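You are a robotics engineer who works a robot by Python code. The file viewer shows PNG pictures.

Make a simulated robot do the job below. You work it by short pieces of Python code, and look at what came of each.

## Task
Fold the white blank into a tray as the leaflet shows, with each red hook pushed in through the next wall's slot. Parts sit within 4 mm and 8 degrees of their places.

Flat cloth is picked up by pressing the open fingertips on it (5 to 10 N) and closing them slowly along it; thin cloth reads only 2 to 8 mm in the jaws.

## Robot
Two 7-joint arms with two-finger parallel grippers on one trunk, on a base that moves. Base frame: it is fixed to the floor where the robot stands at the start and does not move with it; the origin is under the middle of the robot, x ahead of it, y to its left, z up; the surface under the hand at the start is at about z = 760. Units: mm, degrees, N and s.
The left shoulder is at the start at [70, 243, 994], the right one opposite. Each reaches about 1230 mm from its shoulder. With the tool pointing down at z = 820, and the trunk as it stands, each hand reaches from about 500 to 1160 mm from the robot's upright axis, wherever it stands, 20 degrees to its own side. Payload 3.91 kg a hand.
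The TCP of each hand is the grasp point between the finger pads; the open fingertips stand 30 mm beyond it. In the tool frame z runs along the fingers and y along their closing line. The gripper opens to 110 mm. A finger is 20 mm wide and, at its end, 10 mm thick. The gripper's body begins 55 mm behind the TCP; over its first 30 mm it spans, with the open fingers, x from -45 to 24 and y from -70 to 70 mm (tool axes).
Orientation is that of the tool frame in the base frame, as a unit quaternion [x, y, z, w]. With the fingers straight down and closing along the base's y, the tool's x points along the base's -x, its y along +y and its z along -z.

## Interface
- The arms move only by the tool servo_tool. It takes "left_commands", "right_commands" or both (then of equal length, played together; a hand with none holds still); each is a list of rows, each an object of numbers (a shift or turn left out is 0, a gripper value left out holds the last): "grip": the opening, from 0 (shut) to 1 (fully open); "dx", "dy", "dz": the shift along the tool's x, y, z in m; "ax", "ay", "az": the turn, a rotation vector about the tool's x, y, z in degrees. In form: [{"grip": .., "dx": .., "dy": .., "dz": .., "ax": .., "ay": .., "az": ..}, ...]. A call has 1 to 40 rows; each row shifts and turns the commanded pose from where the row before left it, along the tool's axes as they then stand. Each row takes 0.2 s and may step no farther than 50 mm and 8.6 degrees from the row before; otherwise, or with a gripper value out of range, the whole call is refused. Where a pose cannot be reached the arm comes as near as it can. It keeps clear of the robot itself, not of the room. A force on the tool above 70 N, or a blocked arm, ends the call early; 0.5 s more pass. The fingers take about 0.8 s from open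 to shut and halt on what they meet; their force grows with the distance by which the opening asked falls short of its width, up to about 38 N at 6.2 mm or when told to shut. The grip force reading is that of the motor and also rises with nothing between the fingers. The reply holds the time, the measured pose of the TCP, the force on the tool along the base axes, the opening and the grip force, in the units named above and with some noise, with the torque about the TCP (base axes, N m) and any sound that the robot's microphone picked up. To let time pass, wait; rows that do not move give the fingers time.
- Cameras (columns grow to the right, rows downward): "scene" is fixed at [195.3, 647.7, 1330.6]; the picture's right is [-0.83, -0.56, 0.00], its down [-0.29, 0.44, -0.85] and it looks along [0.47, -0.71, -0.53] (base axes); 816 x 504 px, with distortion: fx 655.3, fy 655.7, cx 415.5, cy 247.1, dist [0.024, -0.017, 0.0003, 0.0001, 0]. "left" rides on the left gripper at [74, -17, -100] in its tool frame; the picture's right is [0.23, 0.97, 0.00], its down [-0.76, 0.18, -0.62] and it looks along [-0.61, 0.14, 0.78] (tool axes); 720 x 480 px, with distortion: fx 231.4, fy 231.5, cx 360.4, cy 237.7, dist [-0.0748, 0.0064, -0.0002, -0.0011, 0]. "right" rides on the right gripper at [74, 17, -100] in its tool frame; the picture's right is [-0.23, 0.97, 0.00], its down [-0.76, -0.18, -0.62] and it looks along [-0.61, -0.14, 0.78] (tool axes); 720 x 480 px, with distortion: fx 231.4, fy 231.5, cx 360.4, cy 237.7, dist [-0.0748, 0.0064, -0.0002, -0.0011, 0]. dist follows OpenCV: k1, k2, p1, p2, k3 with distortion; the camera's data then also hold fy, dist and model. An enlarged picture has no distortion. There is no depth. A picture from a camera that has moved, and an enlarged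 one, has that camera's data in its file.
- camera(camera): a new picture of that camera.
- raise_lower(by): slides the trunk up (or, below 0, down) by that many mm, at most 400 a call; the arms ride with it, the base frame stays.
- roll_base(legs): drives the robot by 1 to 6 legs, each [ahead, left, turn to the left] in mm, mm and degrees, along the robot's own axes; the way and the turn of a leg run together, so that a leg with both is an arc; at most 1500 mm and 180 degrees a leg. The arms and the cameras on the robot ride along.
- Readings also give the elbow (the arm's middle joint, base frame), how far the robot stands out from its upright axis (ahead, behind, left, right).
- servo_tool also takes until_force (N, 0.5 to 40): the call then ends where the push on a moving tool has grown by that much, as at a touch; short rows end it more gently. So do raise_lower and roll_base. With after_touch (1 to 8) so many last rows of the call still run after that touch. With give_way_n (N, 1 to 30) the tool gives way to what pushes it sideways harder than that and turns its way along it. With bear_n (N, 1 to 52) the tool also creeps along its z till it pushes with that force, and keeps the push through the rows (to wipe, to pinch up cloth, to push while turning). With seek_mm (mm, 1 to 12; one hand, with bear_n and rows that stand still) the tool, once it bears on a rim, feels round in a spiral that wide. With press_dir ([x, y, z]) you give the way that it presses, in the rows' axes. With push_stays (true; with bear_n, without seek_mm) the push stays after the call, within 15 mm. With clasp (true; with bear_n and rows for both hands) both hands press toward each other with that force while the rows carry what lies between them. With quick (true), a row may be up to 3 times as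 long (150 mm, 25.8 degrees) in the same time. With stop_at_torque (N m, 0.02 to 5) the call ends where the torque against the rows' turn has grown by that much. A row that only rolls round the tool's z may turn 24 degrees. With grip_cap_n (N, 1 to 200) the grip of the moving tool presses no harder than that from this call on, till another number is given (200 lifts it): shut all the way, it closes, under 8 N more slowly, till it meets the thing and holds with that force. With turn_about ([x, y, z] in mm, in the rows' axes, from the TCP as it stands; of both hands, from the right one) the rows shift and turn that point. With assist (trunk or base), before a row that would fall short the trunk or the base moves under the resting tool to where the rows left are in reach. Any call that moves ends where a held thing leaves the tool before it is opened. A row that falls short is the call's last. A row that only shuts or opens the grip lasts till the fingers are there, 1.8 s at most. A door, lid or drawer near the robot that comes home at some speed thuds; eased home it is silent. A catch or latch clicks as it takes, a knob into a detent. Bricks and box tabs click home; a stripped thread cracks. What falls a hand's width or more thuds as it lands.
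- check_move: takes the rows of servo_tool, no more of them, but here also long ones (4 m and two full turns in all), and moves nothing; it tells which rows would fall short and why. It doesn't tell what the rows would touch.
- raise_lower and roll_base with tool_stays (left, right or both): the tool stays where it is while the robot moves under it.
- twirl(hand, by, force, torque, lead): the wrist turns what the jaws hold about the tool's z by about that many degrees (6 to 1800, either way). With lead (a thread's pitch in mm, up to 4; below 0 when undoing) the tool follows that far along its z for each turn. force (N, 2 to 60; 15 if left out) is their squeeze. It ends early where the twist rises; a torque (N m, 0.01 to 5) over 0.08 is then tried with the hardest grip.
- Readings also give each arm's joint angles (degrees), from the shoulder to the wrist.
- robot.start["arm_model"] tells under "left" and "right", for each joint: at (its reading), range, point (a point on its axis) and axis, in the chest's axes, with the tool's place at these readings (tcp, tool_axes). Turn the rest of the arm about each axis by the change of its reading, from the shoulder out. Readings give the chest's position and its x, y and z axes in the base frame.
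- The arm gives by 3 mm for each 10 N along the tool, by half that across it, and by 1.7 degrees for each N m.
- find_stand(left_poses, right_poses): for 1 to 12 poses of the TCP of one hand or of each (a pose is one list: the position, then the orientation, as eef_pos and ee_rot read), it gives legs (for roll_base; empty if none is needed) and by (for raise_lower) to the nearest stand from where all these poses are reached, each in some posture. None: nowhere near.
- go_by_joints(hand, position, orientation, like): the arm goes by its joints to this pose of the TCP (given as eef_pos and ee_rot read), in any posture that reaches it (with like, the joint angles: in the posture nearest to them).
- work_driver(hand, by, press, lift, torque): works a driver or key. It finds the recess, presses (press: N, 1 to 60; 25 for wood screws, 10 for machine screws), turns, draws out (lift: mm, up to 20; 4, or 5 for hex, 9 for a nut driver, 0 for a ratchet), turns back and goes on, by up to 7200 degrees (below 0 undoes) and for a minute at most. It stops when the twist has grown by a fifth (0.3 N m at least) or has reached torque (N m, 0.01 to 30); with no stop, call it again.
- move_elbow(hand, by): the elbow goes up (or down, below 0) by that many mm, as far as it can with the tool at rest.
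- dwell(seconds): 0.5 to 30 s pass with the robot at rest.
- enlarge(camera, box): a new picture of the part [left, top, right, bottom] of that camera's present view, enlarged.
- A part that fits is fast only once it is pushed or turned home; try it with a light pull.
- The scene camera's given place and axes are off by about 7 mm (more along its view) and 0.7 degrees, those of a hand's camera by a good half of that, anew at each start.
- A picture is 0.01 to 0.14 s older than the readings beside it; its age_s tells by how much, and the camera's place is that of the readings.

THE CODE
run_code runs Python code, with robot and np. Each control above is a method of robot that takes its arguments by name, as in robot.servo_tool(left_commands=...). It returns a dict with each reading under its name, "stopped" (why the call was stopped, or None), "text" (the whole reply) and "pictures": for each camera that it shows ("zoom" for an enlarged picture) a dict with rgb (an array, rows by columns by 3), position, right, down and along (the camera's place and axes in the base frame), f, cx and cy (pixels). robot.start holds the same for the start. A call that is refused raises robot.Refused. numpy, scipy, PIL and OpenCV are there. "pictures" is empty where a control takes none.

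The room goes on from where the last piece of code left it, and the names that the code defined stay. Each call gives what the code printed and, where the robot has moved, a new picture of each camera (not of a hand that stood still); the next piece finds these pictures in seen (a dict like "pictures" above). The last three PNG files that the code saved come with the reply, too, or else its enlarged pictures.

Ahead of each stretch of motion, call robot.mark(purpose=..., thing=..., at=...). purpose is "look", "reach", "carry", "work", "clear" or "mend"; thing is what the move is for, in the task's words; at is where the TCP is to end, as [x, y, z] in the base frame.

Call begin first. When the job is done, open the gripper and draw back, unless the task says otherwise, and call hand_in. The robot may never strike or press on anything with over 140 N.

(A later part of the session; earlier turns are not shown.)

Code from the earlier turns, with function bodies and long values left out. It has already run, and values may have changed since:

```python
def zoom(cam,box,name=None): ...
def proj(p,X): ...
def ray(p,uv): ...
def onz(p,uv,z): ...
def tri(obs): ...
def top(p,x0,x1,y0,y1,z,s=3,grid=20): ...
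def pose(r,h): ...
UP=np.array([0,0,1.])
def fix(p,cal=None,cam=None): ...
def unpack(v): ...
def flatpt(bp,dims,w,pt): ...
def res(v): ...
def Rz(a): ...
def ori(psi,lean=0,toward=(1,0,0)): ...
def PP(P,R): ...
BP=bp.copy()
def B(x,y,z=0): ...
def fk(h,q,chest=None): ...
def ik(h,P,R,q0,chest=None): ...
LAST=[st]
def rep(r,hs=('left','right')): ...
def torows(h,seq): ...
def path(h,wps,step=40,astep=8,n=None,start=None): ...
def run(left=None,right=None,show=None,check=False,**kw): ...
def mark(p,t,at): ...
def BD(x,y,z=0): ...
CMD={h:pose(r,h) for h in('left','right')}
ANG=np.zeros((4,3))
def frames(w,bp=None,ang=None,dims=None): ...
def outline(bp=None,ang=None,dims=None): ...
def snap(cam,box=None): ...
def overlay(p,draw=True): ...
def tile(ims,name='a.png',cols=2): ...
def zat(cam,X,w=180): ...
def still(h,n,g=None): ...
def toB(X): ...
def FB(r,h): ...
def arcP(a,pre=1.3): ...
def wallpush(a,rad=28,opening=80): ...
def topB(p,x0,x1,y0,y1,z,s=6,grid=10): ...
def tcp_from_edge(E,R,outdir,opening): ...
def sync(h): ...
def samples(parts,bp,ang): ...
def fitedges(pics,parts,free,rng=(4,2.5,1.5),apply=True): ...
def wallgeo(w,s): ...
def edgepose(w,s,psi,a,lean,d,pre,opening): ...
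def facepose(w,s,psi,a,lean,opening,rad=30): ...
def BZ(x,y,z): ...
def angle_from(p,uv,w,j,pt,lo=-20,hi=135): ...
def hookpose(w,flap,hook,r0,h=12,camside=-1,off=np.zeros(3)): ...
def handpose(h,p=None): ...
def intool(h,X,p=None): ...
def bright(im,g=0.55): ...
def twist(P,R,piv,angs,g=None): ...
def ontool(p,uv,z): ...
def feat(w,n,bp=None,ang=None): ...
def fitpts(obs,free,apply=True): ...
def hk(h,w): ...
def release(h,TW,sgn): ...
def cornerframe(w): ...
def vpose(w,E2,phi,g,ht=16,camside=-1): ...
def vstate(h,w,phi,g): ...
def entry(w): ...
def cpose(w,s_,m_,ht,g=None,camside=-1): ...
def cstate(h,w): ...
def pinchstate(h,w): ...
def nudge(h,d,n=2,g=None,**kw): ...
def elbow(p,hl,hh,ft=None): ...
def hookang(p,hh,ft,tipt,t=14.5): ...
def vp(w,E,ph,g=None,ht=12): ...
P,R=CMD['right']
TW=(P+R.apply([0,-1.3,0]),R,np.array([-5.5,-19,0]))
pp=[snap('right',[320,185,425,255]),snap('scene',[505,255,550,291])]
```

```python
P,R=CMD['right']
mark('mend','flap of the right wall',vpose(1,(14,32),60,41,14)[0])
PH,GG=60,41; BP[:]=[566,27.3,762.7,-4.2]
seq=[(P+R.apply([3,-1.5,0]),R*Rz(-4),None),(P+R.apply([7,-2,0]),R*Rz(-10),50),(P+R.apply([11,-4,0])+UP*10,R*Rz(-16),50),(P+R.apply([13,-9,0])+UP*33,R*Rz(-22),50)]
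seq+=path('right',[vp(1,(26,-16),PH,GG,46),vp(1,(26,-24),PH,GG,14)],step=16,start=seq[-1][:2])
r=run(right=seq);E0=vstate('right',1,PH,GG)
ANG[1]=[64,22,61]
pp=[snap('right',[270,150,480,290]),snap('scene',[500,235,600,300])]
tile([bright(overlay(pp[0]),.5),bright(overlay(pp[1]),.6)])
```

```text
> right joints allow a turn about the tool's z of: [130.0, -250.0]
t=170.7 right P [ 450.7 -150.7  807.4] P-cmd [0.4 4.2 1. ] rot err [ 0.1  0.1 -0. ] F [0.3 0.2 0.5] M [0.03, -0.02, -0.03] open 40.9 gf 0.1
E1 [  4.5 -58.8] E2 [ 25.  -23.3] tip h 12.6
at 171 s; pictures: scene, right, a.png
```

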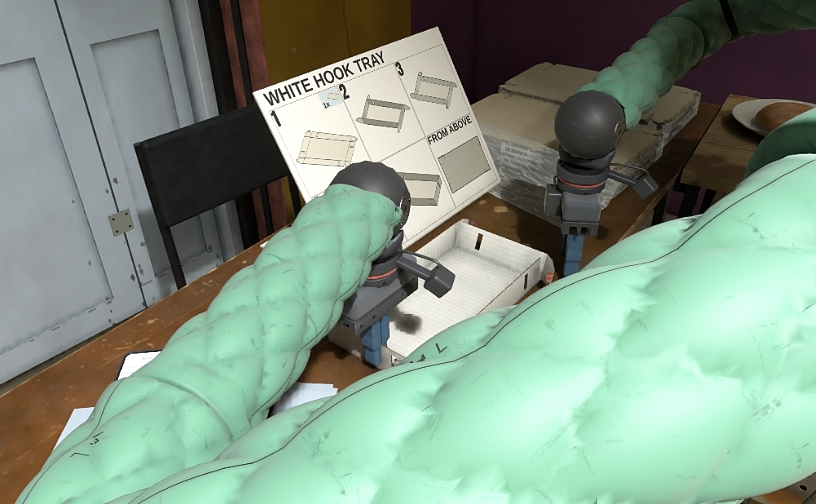

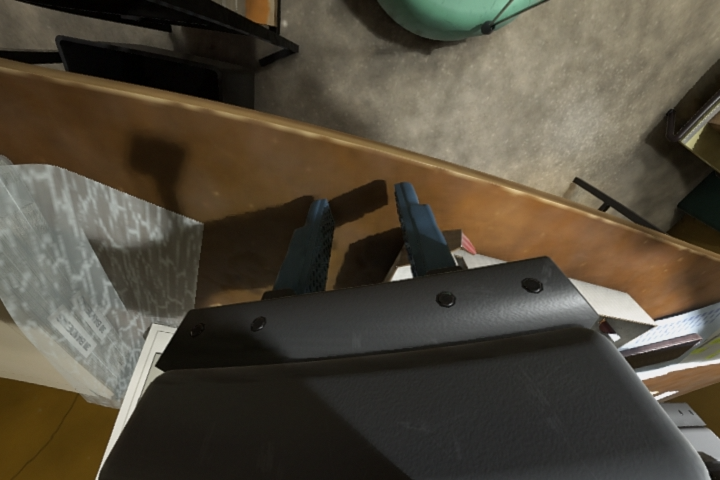

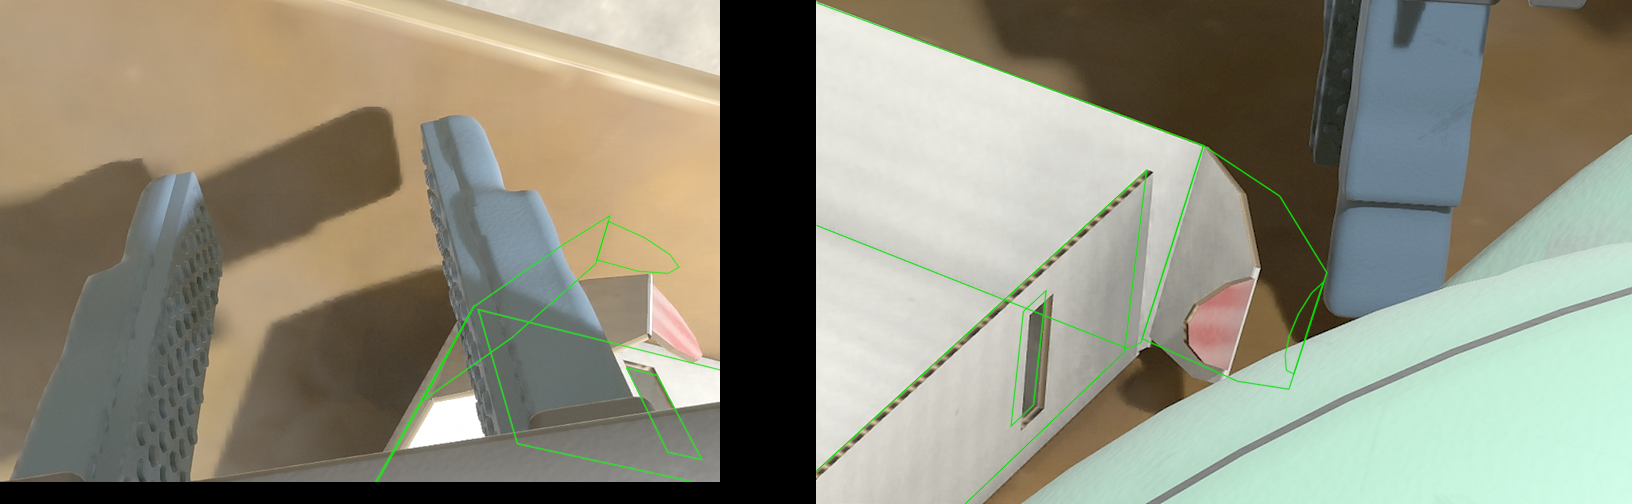

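```python
r=run(right=[vp(1,E,PH) for E in((22,-14),(17.5,-4),(16.5,6),(15.5,15),(15,23),(14.8,29),(14.5,32),(13.5,31.4),(11.5,30.8),(9.3,30.8),(7,30.8))])
vstate('right',1,PH,GG)
ANG[1]=[86,79,61]
pp=[snap('right',[320,180,425,250]),snap('scene',[512,263,547,291])]
tile([bright(overlay(pp[0]),.5),bright(overlay(pp[1],False),.6)])
```

```text
> right joints allow a turn about the tool's z of: [130.0, -260.0]
t=173.2 right P [472.2 -97.3 804.4] P-cmd [-1.1  4.3  0. ] rot err [ 0.  0. -0.] F [ 0.2 -0.7  0.1] M [0.01, 0.0, 0.01] open 40.9 gf 0.0
E1 [-14.   -3.2] E2 [ 6.5 32.3] tip h 12.1
at 173 s; pictures: scene, right, a.png
```

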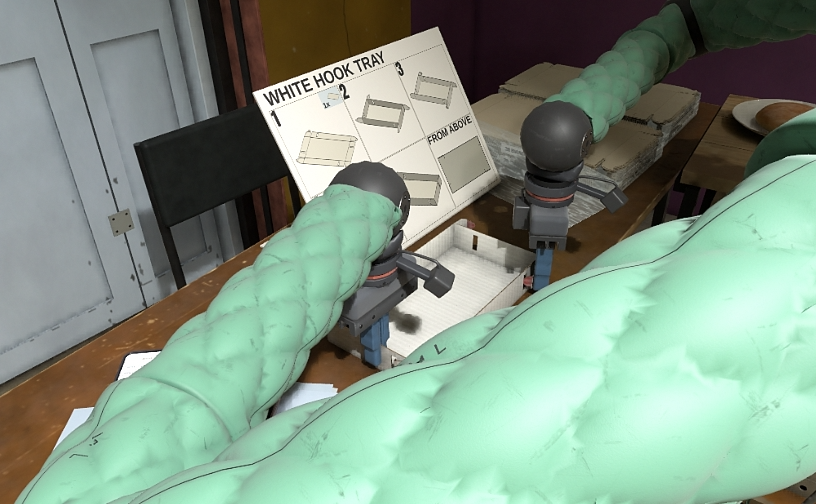

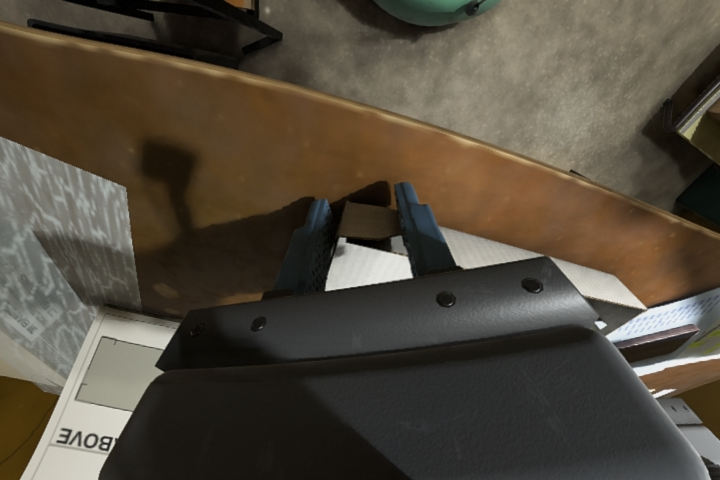

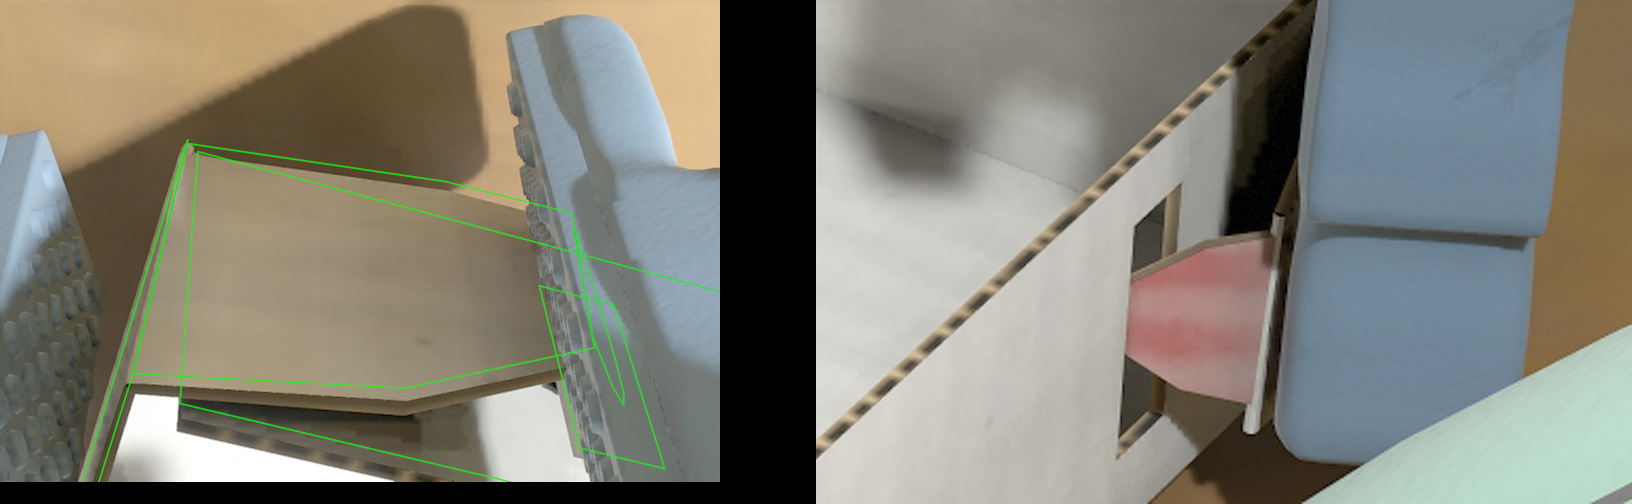

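```python
fitpts([(pp[0],1,dict(ft=(131,385),fr=(195,155),sh=(408,407),sl=(447,187))),(pp[0],2,dict(so_n=(575,456),corner=(180,425)))],['x','y','z','yaw',(1,0),(1,1)])
GG=40.9;E0=vstate('right',1,PH,GG); OFF=CMD['right'][0]-vpose(1,E0,PH,GG,12)[0]
def vq(w,s_,m1,ph,g=None): return vp(w,(s_,m1+GG*np.sin(np.radians(ph))),ph,g)
r=run(right=[vq(1,*x) for x in((6.8,-3.5,62),(5.8,-2,65),(5.5,-0.5,68),(5.5,0.6,71),(5.5,0.9,73))],show=['left','right']);PH=73
vstate('right',1,PH,GG)
ANG[1]=[90,84,61]
pp=[snap('right',[320,185,425,255]),snap('scene',[515,263,550,291])]
tile([bright(overlay(pp[0],False),.5),bright(overlay(pp[1],False),.6)])
```

```text
rms 0.33 BP [566.9  27.9 763.   -4.1] ANG [[90.0, 0.0, 64.0], [86.0, 78.0, 61.0], [90.0, 89.0, 54.0], [90.0, 88.0, 49.0]]
E1 [-12.9  -3.7] E2 [ 7.6 31.7] tip h 11.8
  > right joints allow a turn about the tool's z of: [110.0, -270.0]
t=174.7 left P [571.3 168.6 804.6] P-cmd [ 2.2 -0.2 -0.2] rot err [-0.2 -0.3 -0. ] F [-0.8  0.5  0.5] M [0.02, -0.04, -0.02] open 0.5 gf 37.9
t=174.7 right P [471.  -89.5 804.6] P-cmd [0.2 3.4 0.2] rot err [0.  0.  0.2] F [-0.8 -1.   0. ] M [-0.07, 0.04, -0.03] open 41.1 gf 0.2
E1 [-6.7 -0.2] E2 [ 5.2 38.9] tip h 11.3
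at 175 s; pictures: scene, right, a.png
```

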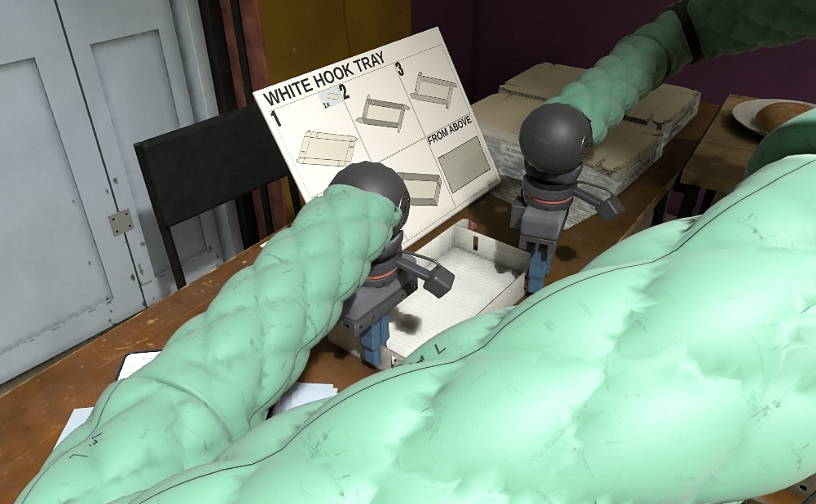

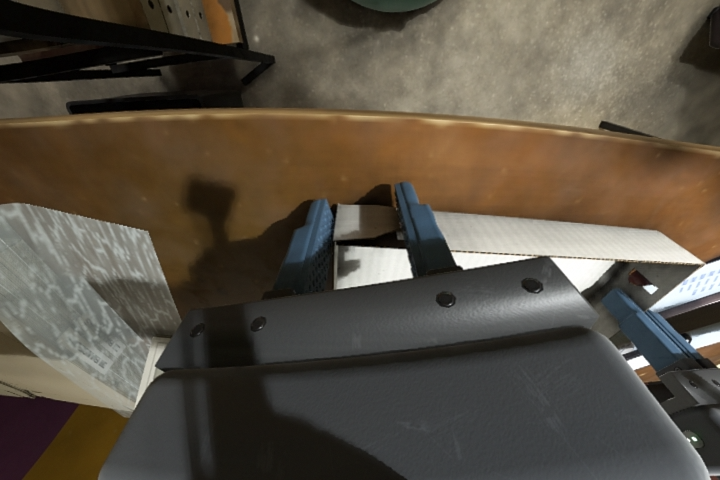

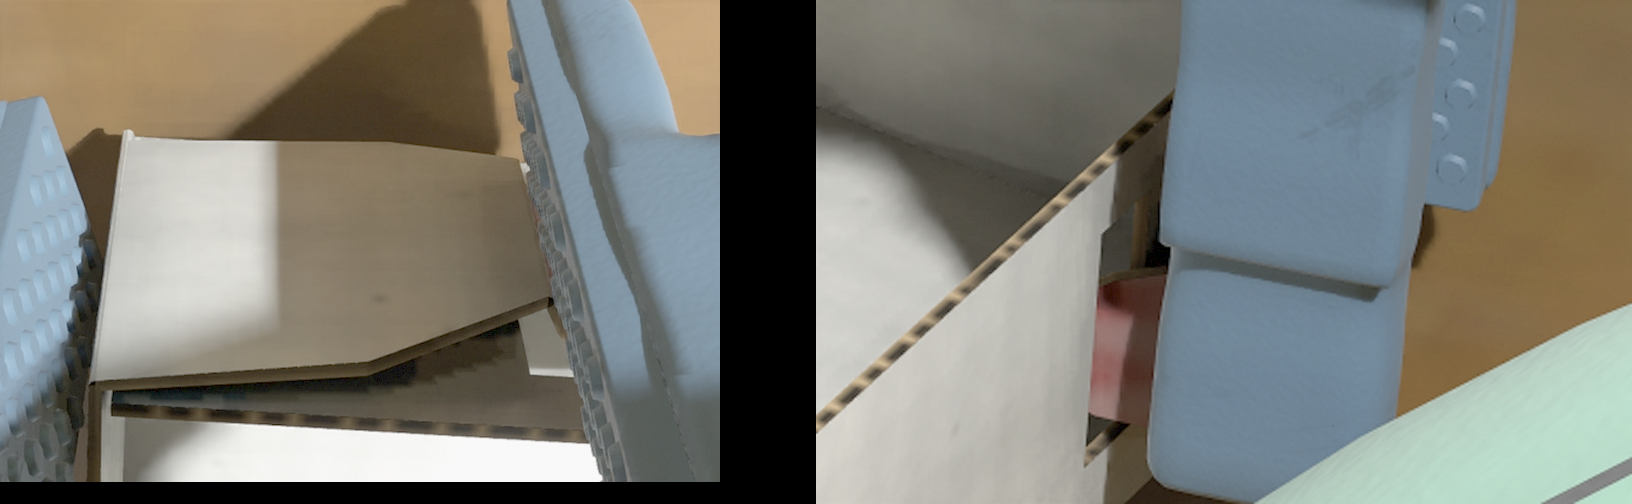

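```python
fitpts([(pp[0],1,dict(ft=(94,386),fr=(133,139),sh=(370,368),sl=(390,144),hh=(551,303),hl=(518,160))),(pp[0],2,dict(so_n=(530,374),corner=(112,409)))],['x','y','z','yaw',(1,0),(1,1)])
pinchstate('right',1);vstate('right',1,PH,GG)
P,R=CMD['right']; q=twist(P,R,np.array([-10,-20.5,0]),[3])[0]
r=run(right=[(q[0]+R.apply([1.0,0.3,0]),q[1],None)]*2);PH=76
p0=pp[0]
pp=[snap('right',[320,185,425,255]),snap('scene',[515,263,550,291])]
tile([bright(overlay(pp[0],False),.5),bright(overlay(pp[1],False),.6)])
```

```text
rms 0.29 BP [565.3  27.6 762.9  -4.5] ANG [[90.0, 0.0, 64.0], [90.0, 85.0, 61.0], [90.0, 89.0, 54.0], [90.0, 88.0, 49.0]]
flap hinge [ -1.2 -17.1  19.4] elbow [-9.4 20.  21.6] half opening 20.55
E1 [-9.2 -0.4] E2 [ 2.7 38.7] tip h 11.3
  > right joints allow a turn about the tool's z of: [110.0, -270.0]
t=175.3 right P [469.3 -87.8 805.6] P-cmd [-1.4  4.4  1.2] rot err [-0.1  0.2  0.1] F [-1.1 -1.2 -0.3] M [0.0, 0.03, -0.02] open 41.0 gf 0.4
at 175 s; pictures: scene, right, a.png
```

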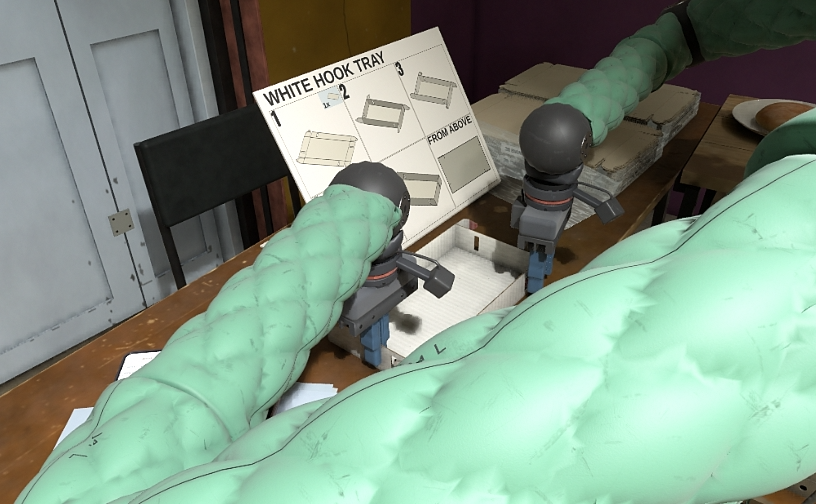

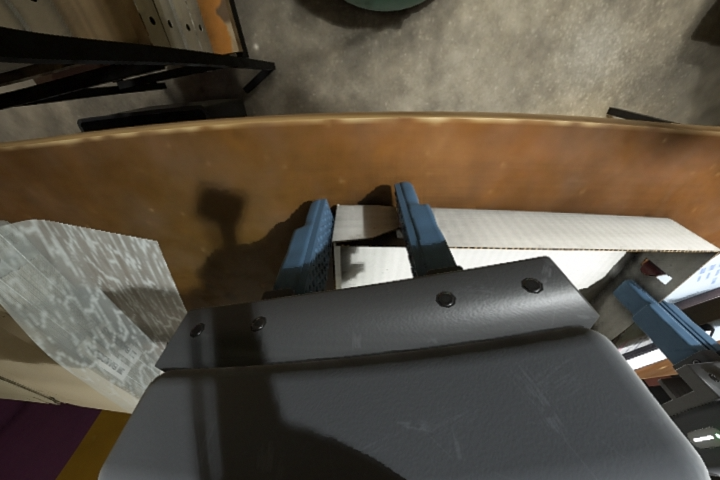

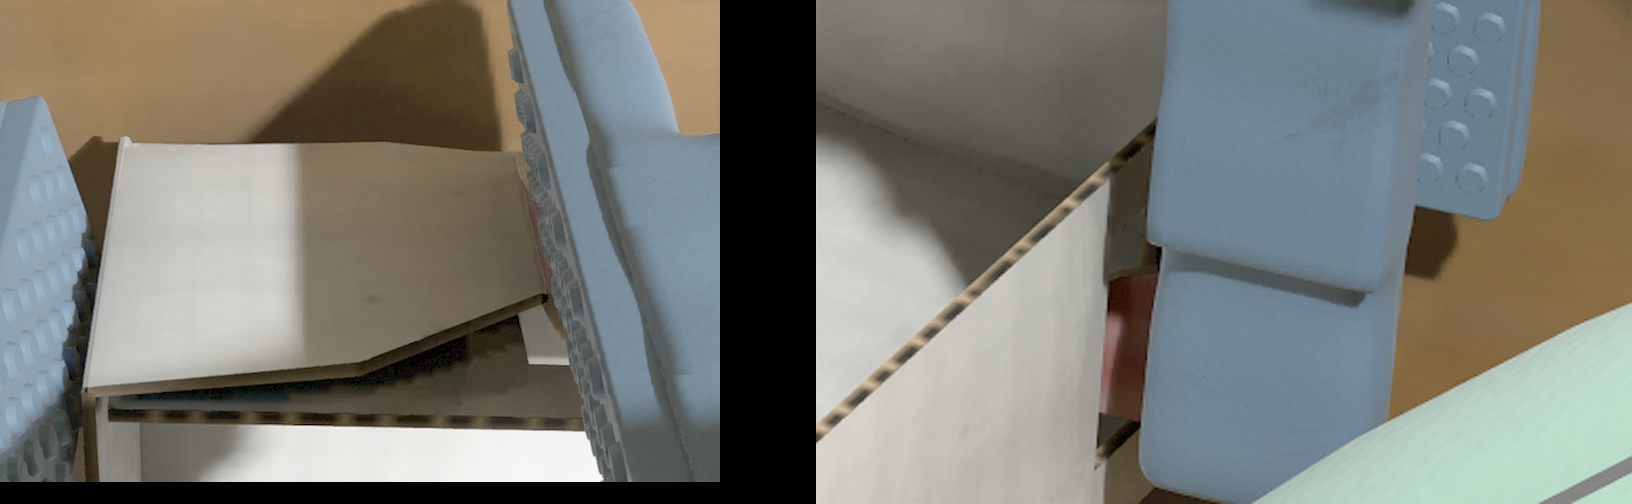

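```python
P,R=CMD['right'];O,s_v,m_v=cornerframe(1)
seq=[]
for ds,dm,a in((0,-1.2,0),(1.2,-1.9,1.3),(2.5,-2.2,2.7),(3.6,-2.3,4)):
    q=twist(P,R,np.array([-10,20.5,0]),[a])[0]; seq.append((q[0]+s_v*ds+m_v*dm,q[1],None))
r=run(right=seq);PH=80
pp=[snap('right',[320,185,425,255]),snap('scene',[515,263,550,291])]
tile([bright(overlay(pp[0],False),.5),bright(overlay(pp[1],False),.6)])
```

```text
> right joints allow a turn about the tool's z of: [100.0, -280.0]
t=176.4 right P [465.5 -89.  804.3] P-cmd [ 0.1  4.7 -0.1] rot err [ 0.2 -0.1  0. ] F [ 0.4 -0.2  0.4] M [0.03, 0.0, -0.02] open 41.1 gf 0.8
at 176 s; pictures: scene, right, a.png
```

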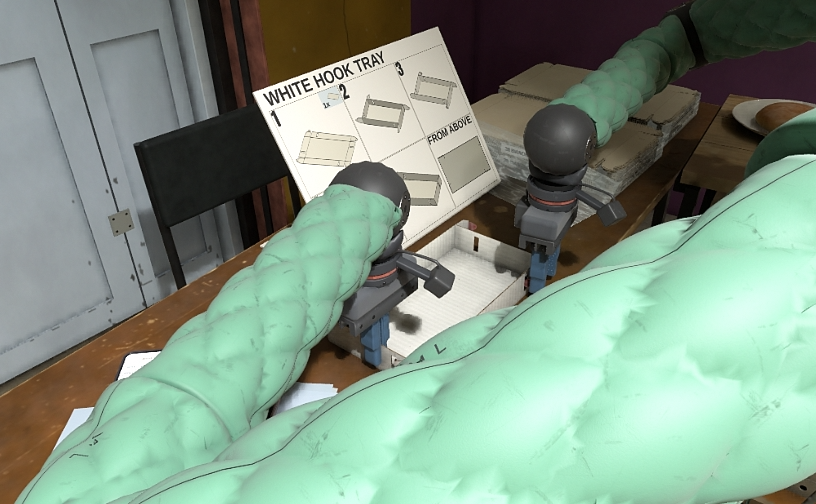

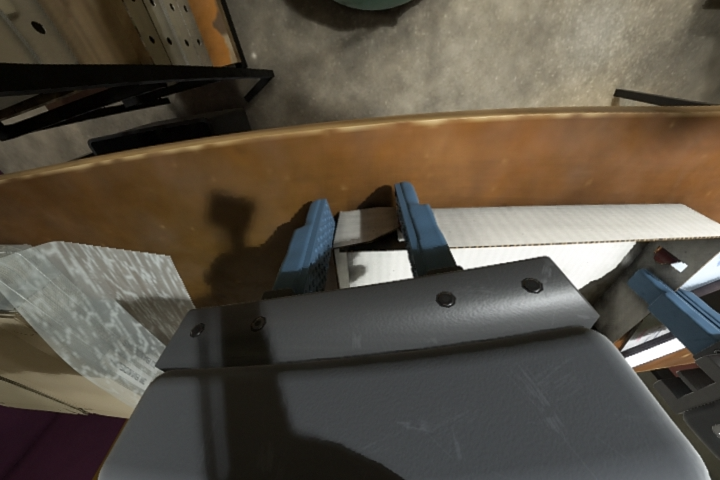

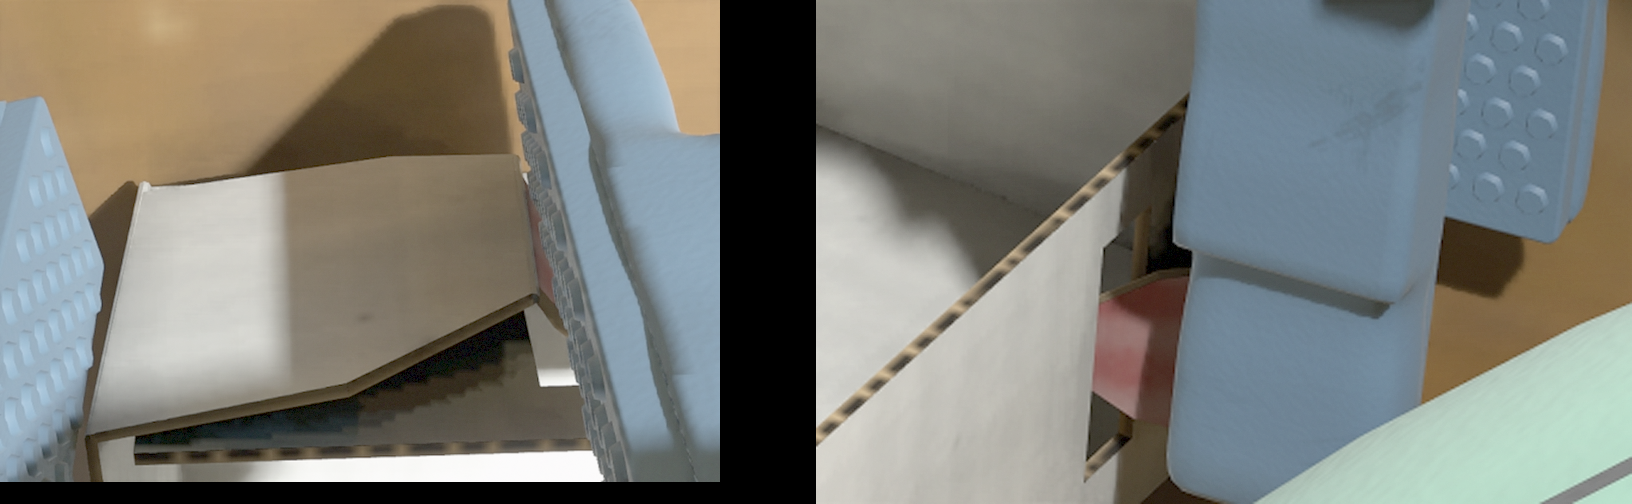

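```python
r=run(right=still('right',2,37.9),show=['left','right'])
pp=[snap('right',[320,185,425,255]),snap('scene',[515,263,550,291])]
tile([bright(overlay(pp[0],False),.5),bright(overlay(pp[1],False),.6)])
```

```text
STOPPED: stopped in row 2 (right hand): the held thing left the tool; the commanded pose is now the measured one
  > right joints allow a turn about the tool's z of: [100.0, -280.0]
  > stopped in row 2 (right hand): the held thing left the tool; the commanded pose is now the measured one
t=177.9 left P [571.2 168.3 804.6] P-cmd [ 2.1 -0.5 -0.2] rot err [-0.2 -0.3 -0.1] F [0.  0.1 1.3] M [0.0, -0.04, -0.02] open 0.5 gf 37.4
t=177.9 right P [465.  -89.2 804.1] P-cmd [-0.4  4.5 -0.3] rot err [-0.1 -0.2  0.2] F [-1.2  0.1  0.4] M [-0.02, -0.04, 0.02] open 51.8 gf 0.6
at 178 s; pictures: scene, right, a.png
```

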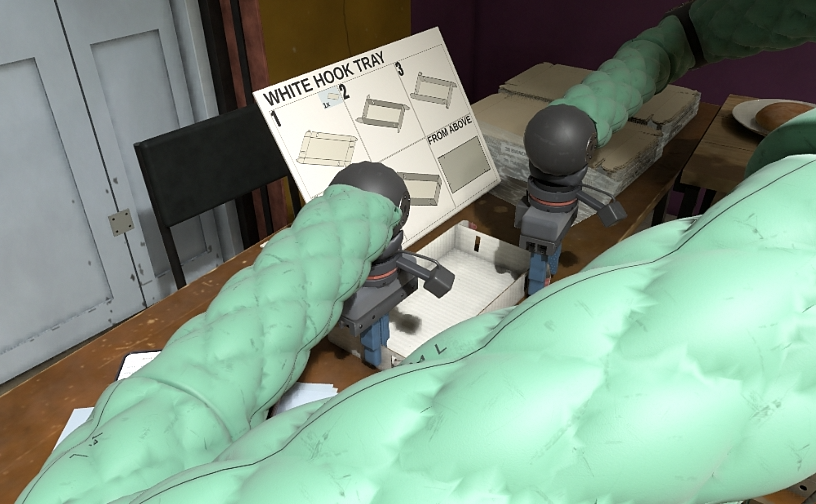

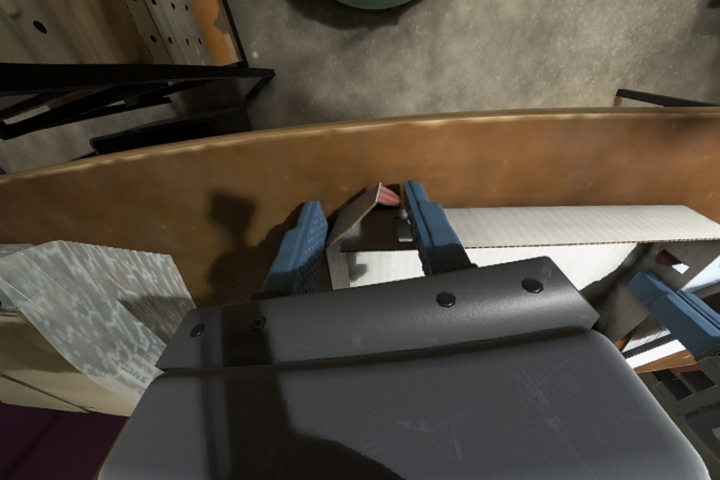

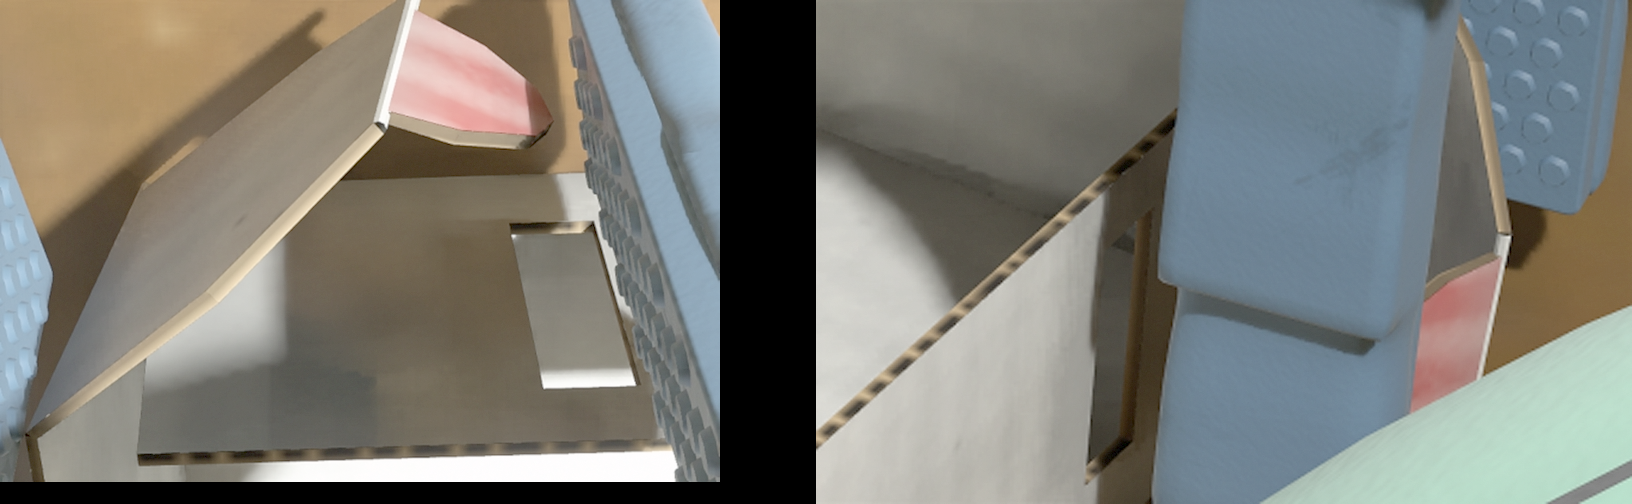

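```python
CMD['right']=(pose(LAST[0],'right')[0],CMD['right'][1])
fitpts([(pp[0],2,dict(so_n=(545,389),so_f=(637,386),si_n=(510,225),si_f=(594,222),corner=(139,458))),(pp[0],1,dict(ft=(32,436),hh=(383,125),sh=(216,297)))],['x','y','z','yaw',(1,0),(1,1)])
vstate('right',1,80,52); OFF=CMD['right'][0]-handpose('right')[0]
def v1(w,E1,ph,g,send=False,ht=12):
    E2=np.array(E1)+g*np.array([np.cos(np.radians(ph)),np.sin(np.radians(ph))]);q=vpose(w,E2,ph,g,ht);return q[0]+OFF,q[1],(g if send else None)
mark('mend','flap of the right wall',v1(1,(-13,-4),60,41)[0])
r=run(right=[v1(1,(-6,-8),74,62,True)]+[v1(1,(-8,-8),ph,62) for ph in(66,58,50,42,34,28)]+[v1(1,(-8,-7),28,51,True),v1(1,(-8,-7),28,41,True),v1(1,(-8,-7),28,41)])
vstate('right',1,28,41)
pp=[snap('right',[270,150,480,290])]
tile([bright(overlay(pp[0]),.5)])
```

```text
rms 0.25 BP [563.7  26.5 761.1  -4.3] ANG [[90.0, 0.0, 64.0], [81.0, 49.0, 61.0], [90.0, 89.0, 54.0], [90.0, 88.0, 49.0]]
E1 [-2.7 -7.5] E2 [ 6.3 43.7] tip h 13.4
  > right joints allow a turn about the tool's z of: [160.0, -220.0]
t=180.1 right P [ 460.9 -112.4  802.2] P-cmd [ 0.7 -0.9 -0.5] rot err [ 0.1 -0.2  0.3] F [0.4 0.1 1.1] M [-0.02, 0.0, 0.02] open 41.2 gf 0.1
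E1 [-9.8 -6.7] E2 [26.4 12.6] tip h 11.3
at 180 s; pictures: scene, right, a.png
```

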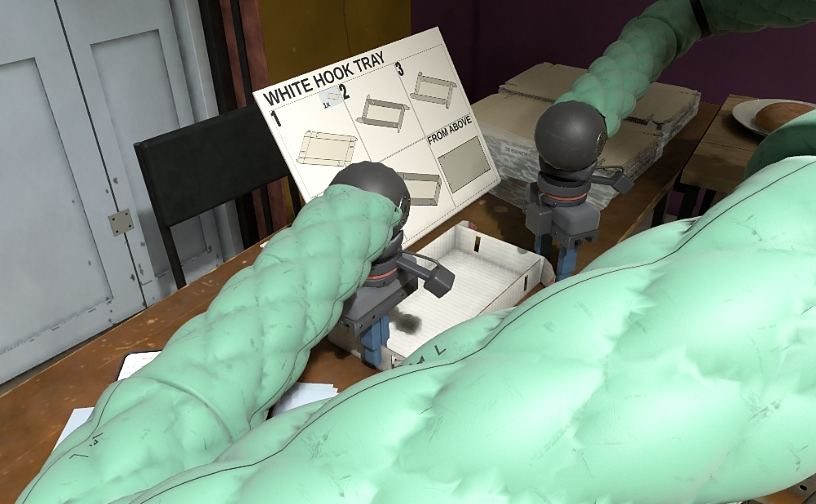

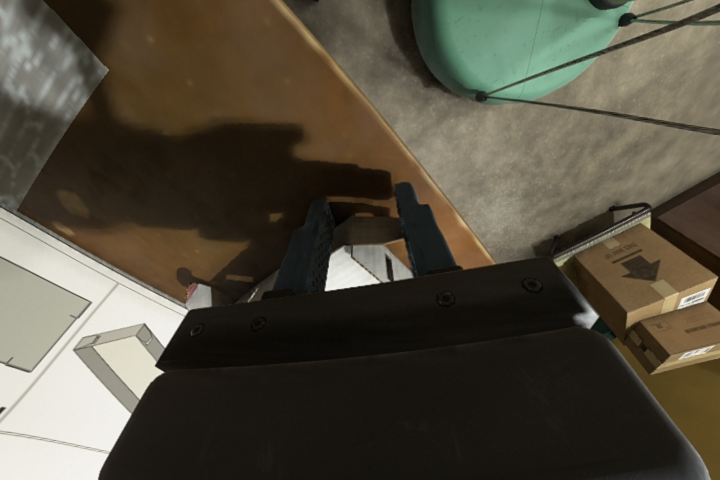

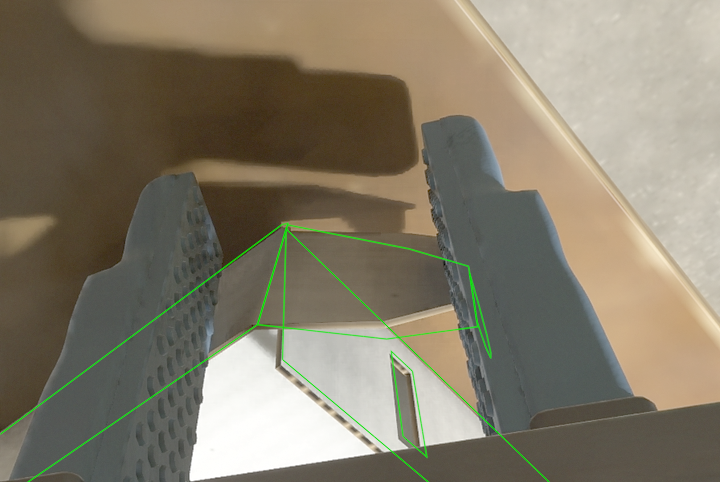

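```python
GG=41.1
mark('work','flap of the right wall',v1(1,(-3,-1),88,39.5)[0])
r=run(right=[v1(1,E,ph,GG) for E,ph in(((-8,-6.5),35),((-8,-6),42),((-8.5,-5),49),((-9.5,-4.6),55),((-11,-4.8),59),((-12,-4.8),62),((-12,-4.6),64))]);PH=64
vstate('right',1,PH,GG);ANG[1]=[85,81,61]
pp=[snap('right',[320,180,425,250]),snap('scene',[512,263,547,291])]
tile([bright(overlay(pp[0]),.5),bright(overlay(pp[1],False),.6)])
```

```text
> right joints allow a turn about the tool's z of: [120.0, -260.0]
t=181.8 right P [469.1 -96.5 804. ] P-cmd [-1.  -0.   1.3] rot err [0.  0.  0.2] F [-1.1  0.5  1.1] M [-0.02, -0.03, -0.01] open 41.2 gf 0.3
E1 [-11.7  -3. ] E2 [ 6.3 34. ] tip h 11.6
at 182 s; pictures: scene, right, a.png
```

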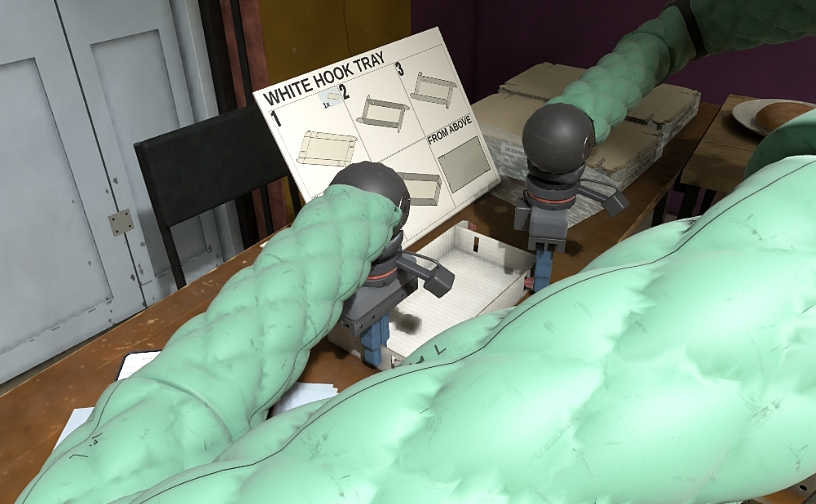

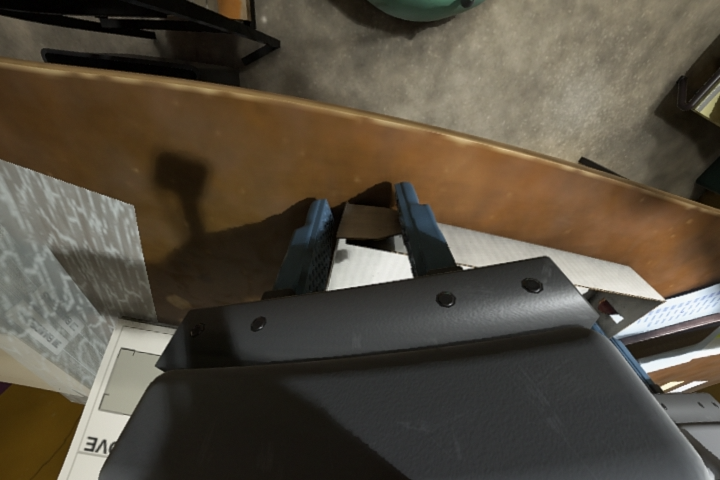

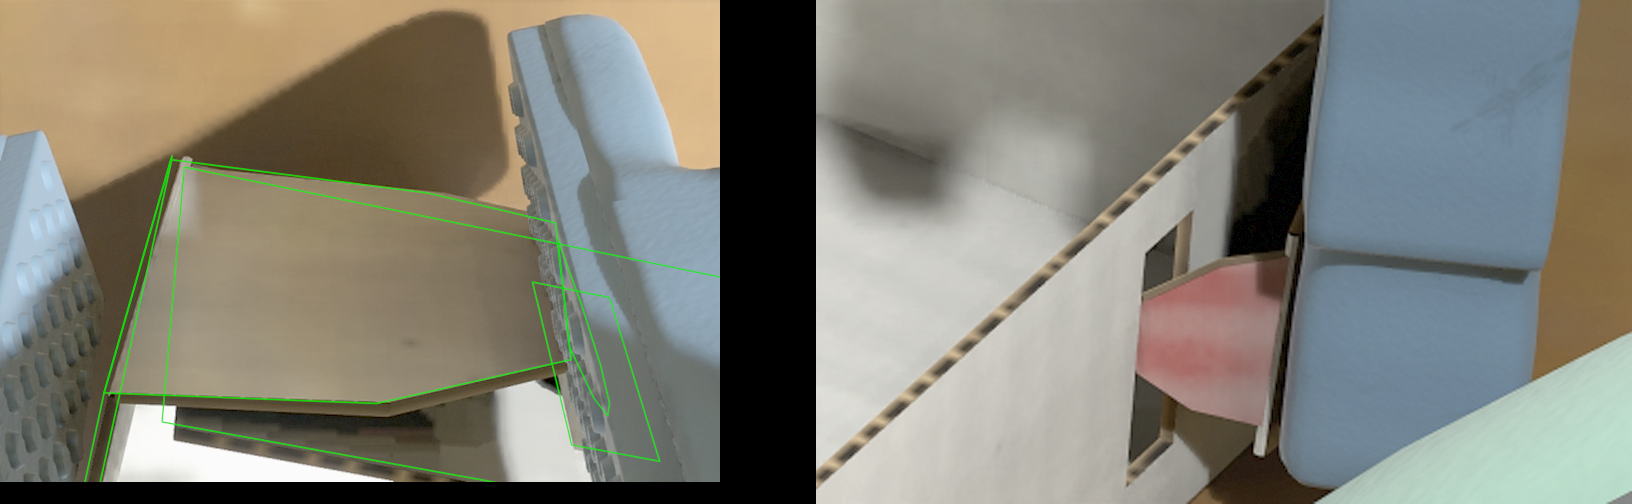

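```python
fitpts([(pp[0],1,dict(ft=(114,398),fr=(190,168),sh=(385,409),sl=(438,193))),(pp[0],2,dict(so_n=(577,445),corner=(175,434)))],['x','y','z','yaw',(1,0),(1,1)])
E0=vstate('right',1,PH,GG); OFF=CMD['right'][0]-vpose(1,E0,PH,GG,12)[0]
r=run(right=[vq(1,*x) for x in((6.2,-3.2,66),(6.2,-1.6,68),(6.3,-0.2,70.5),(6.5,0.7,73),(6.5,0.9,75))],show=['left','right']);PH=75
vstate('right',1,PH,GG)
pp=[snap('right',[320,185,425,255]),snap('scene',[515,263,550,291])]
tile([bright(overlay(pp[0],False),.5),bright(overlay(pp[1],False),.6)])
```

```text
rms 0.29 BP [564.1  28.3 760.2  -4. ] ANG [[90.0, 0.0, 64.0], [84.0, 79.0, 61.0], [90.0, 89.0, 54.0], [90.0, 88.0, 49.0]]
E1 [-10.7  -4.4] E2 [ 7.3 32.5] tip h 12.6
  > right joints allow a turn about the tool's z of: [110.0, -270.0]
t=183.2 left P [571.2 168.5 804.6] P-cmd [ 2.1 -0.3 -0.2] rot err [-0.2 -0.4 -0.1] F [-0.2 -0.1  1.2] M [0.04, -0.04, -0.07] open 0.5 gf 38.2
t=183.2 right P [466.5 -87.5 802.8] P-cmd [-0.7  0.3  0.1] rot err [ 0.1 -0.1  0.1] F [ 0.4 -0.6 -0.1] M [0.01, -0.03, 0.02] open 41.5 gf 1.1
E1 [-5.2 -0. ] E2 [ 5.4 39.7] tip h 12.3
at 183 s; pictures: scene, right, a.png
```

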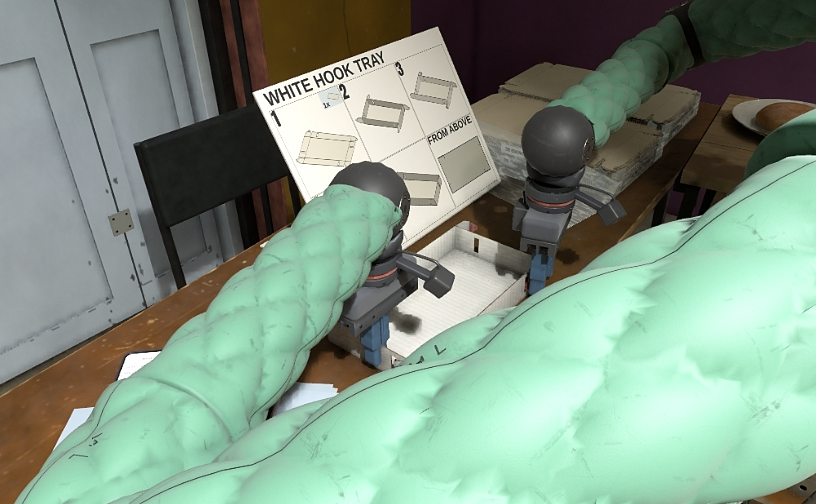

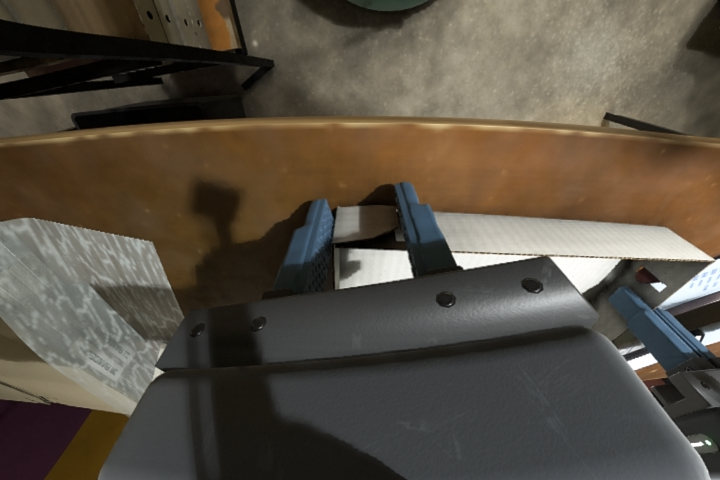

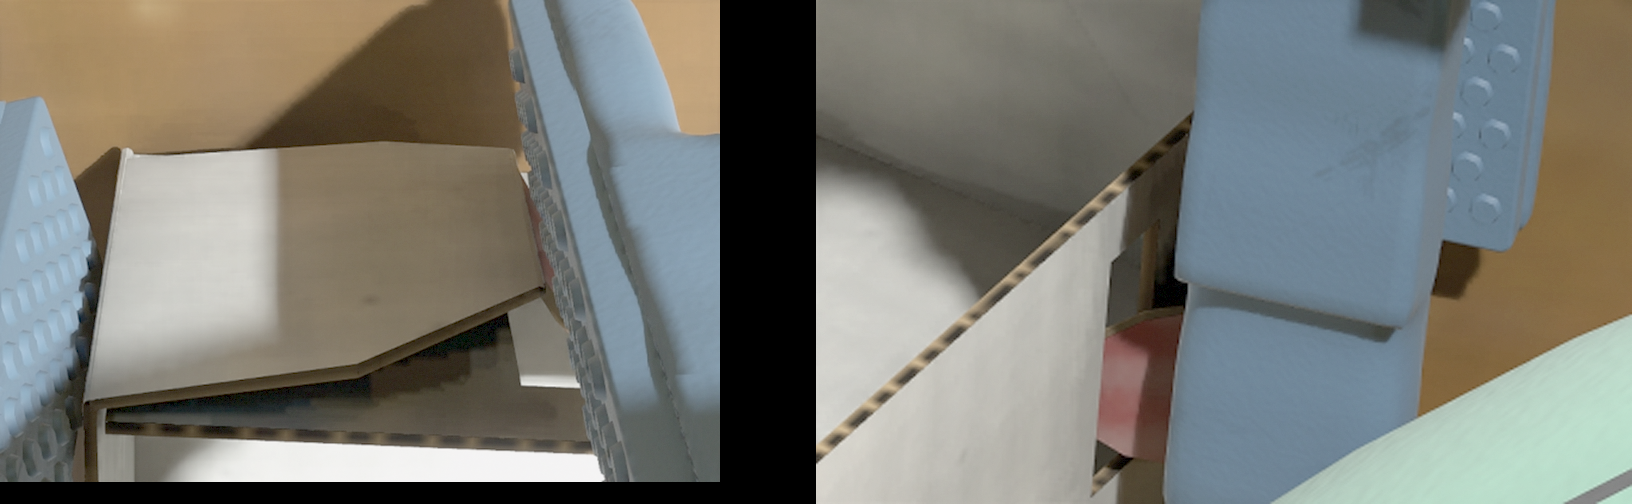

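```python
from PIL import Image
a=snap('right'); b=snap('right',[320,185,425,255]); c=snap('scene',[495,245,585,305]); d=snap('scene')
Image.fromarray(a['rgb']).save('a.png'); Image.fromarray(b['rgb']).save('b.png'); Image.fromarray(d['rgb']).save('c.png')
vstate('right',1,PH,41.3); pinchstate('right',1); print(LAST[0]['text'])
```

```text
E1 [-5.2 -0.1] E2 [ 5.5 39.8] tip h 12.3
flap hinge [ -4.4 -21.2  20.4] elbow [-6.9 16.7 18.8] half opening 20.75
t: 183.2
left_eef_pos: [571.2, 168.5, 804.6]
left_ee_rot: [0.042, 0.999, -0.002, 0.004]
left_wrist_force: [-0.2, -0.1, 1.2]
left_moment: [0.04, -0.04, -0.07]
left_opening: 0.5
left_gripper_force: 38.2
left_joint angles: [58.8, 50.5, -82.4, 125.2, 63.6, -87.3, 69.0]
left_elbow: [388.9, 637.8, 1037.9]
right_eef_pos: [466.5, -87.5, 802.8]
right_ee_rot: [-0.097, 0.995, 0.001, 0.001]
right_wrist_force: [0.4, -0.6, -0.1]
right_moment: [0.01, -0.03, 0.02]
right_opening: 41.5
right_gripper_force: 1.1
right_joint angles: [59.9, 43.6, -90.3, 134.0, 59.1, -90.0, 79.3]
right_elbow: [429.6, -588.9, 1016.3]
right joints allow a turn about the tool's z of: [110.0, -270.0]
trunk travel left (down, up): [-671.0, 269.0]
robot x, y, heading: [-0.3, -0.5, 0.1]
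stands out: [622.0, 270.0, 720.0, 666.0]
chest position: [10.4, 0.4, 1223.8]
chest axes: [[1.0, 0.0, -0.008], [0.0, 1.0, -0.0005], [0.008, 0.0005, 1.0]]
at 183 s; pictures: a.png, b.png, c.png
```

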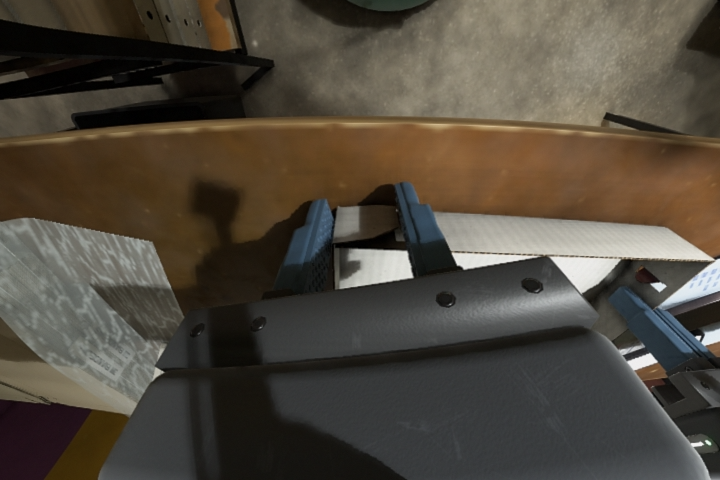

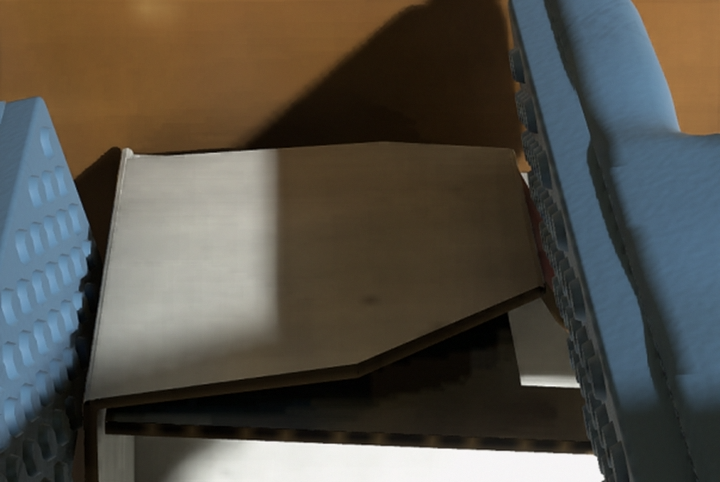

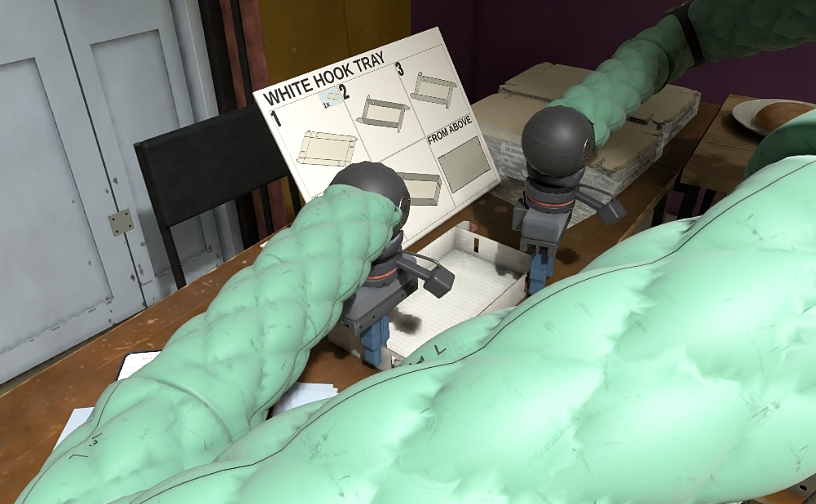

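```python
O,s,m=cornerframe(1)
P,R=CMD['right']
mark('work','near-right flap and red hook',P)
q=twist(P-m*1.2,R,[-10,20.5,0],[3])[0]
r=run(right=[q,(q[0],q[1],38.0),(q[0],q[1],None)])
b=snap('right',[320,185,425,255]); Image.fromarray(bright(b['rgb'],1.6) if isinstance(bright(b['rgb'],1.6),np.ndarray) else np.array(bright(b['rgb'],1.6))).save('b.png')
c=snap('scene',[510,258,556,296]); Image.fromarray(c['rgb']).save('c.png')
```

```text
> right joints allow a turn about the tool's z of: [110.0, -280.0]
t=184.0 right P [466.7 -87.3 803.2] P-cmd [0.7 1.3 0.5] rot err [0.  0.  0.4] F [ 0.4 -0.3  0.7] M [-0.02, 0.02, -0.01] open 39.3 gf 10.9
at 184 s; pictures: scene, b.png, c.png
```

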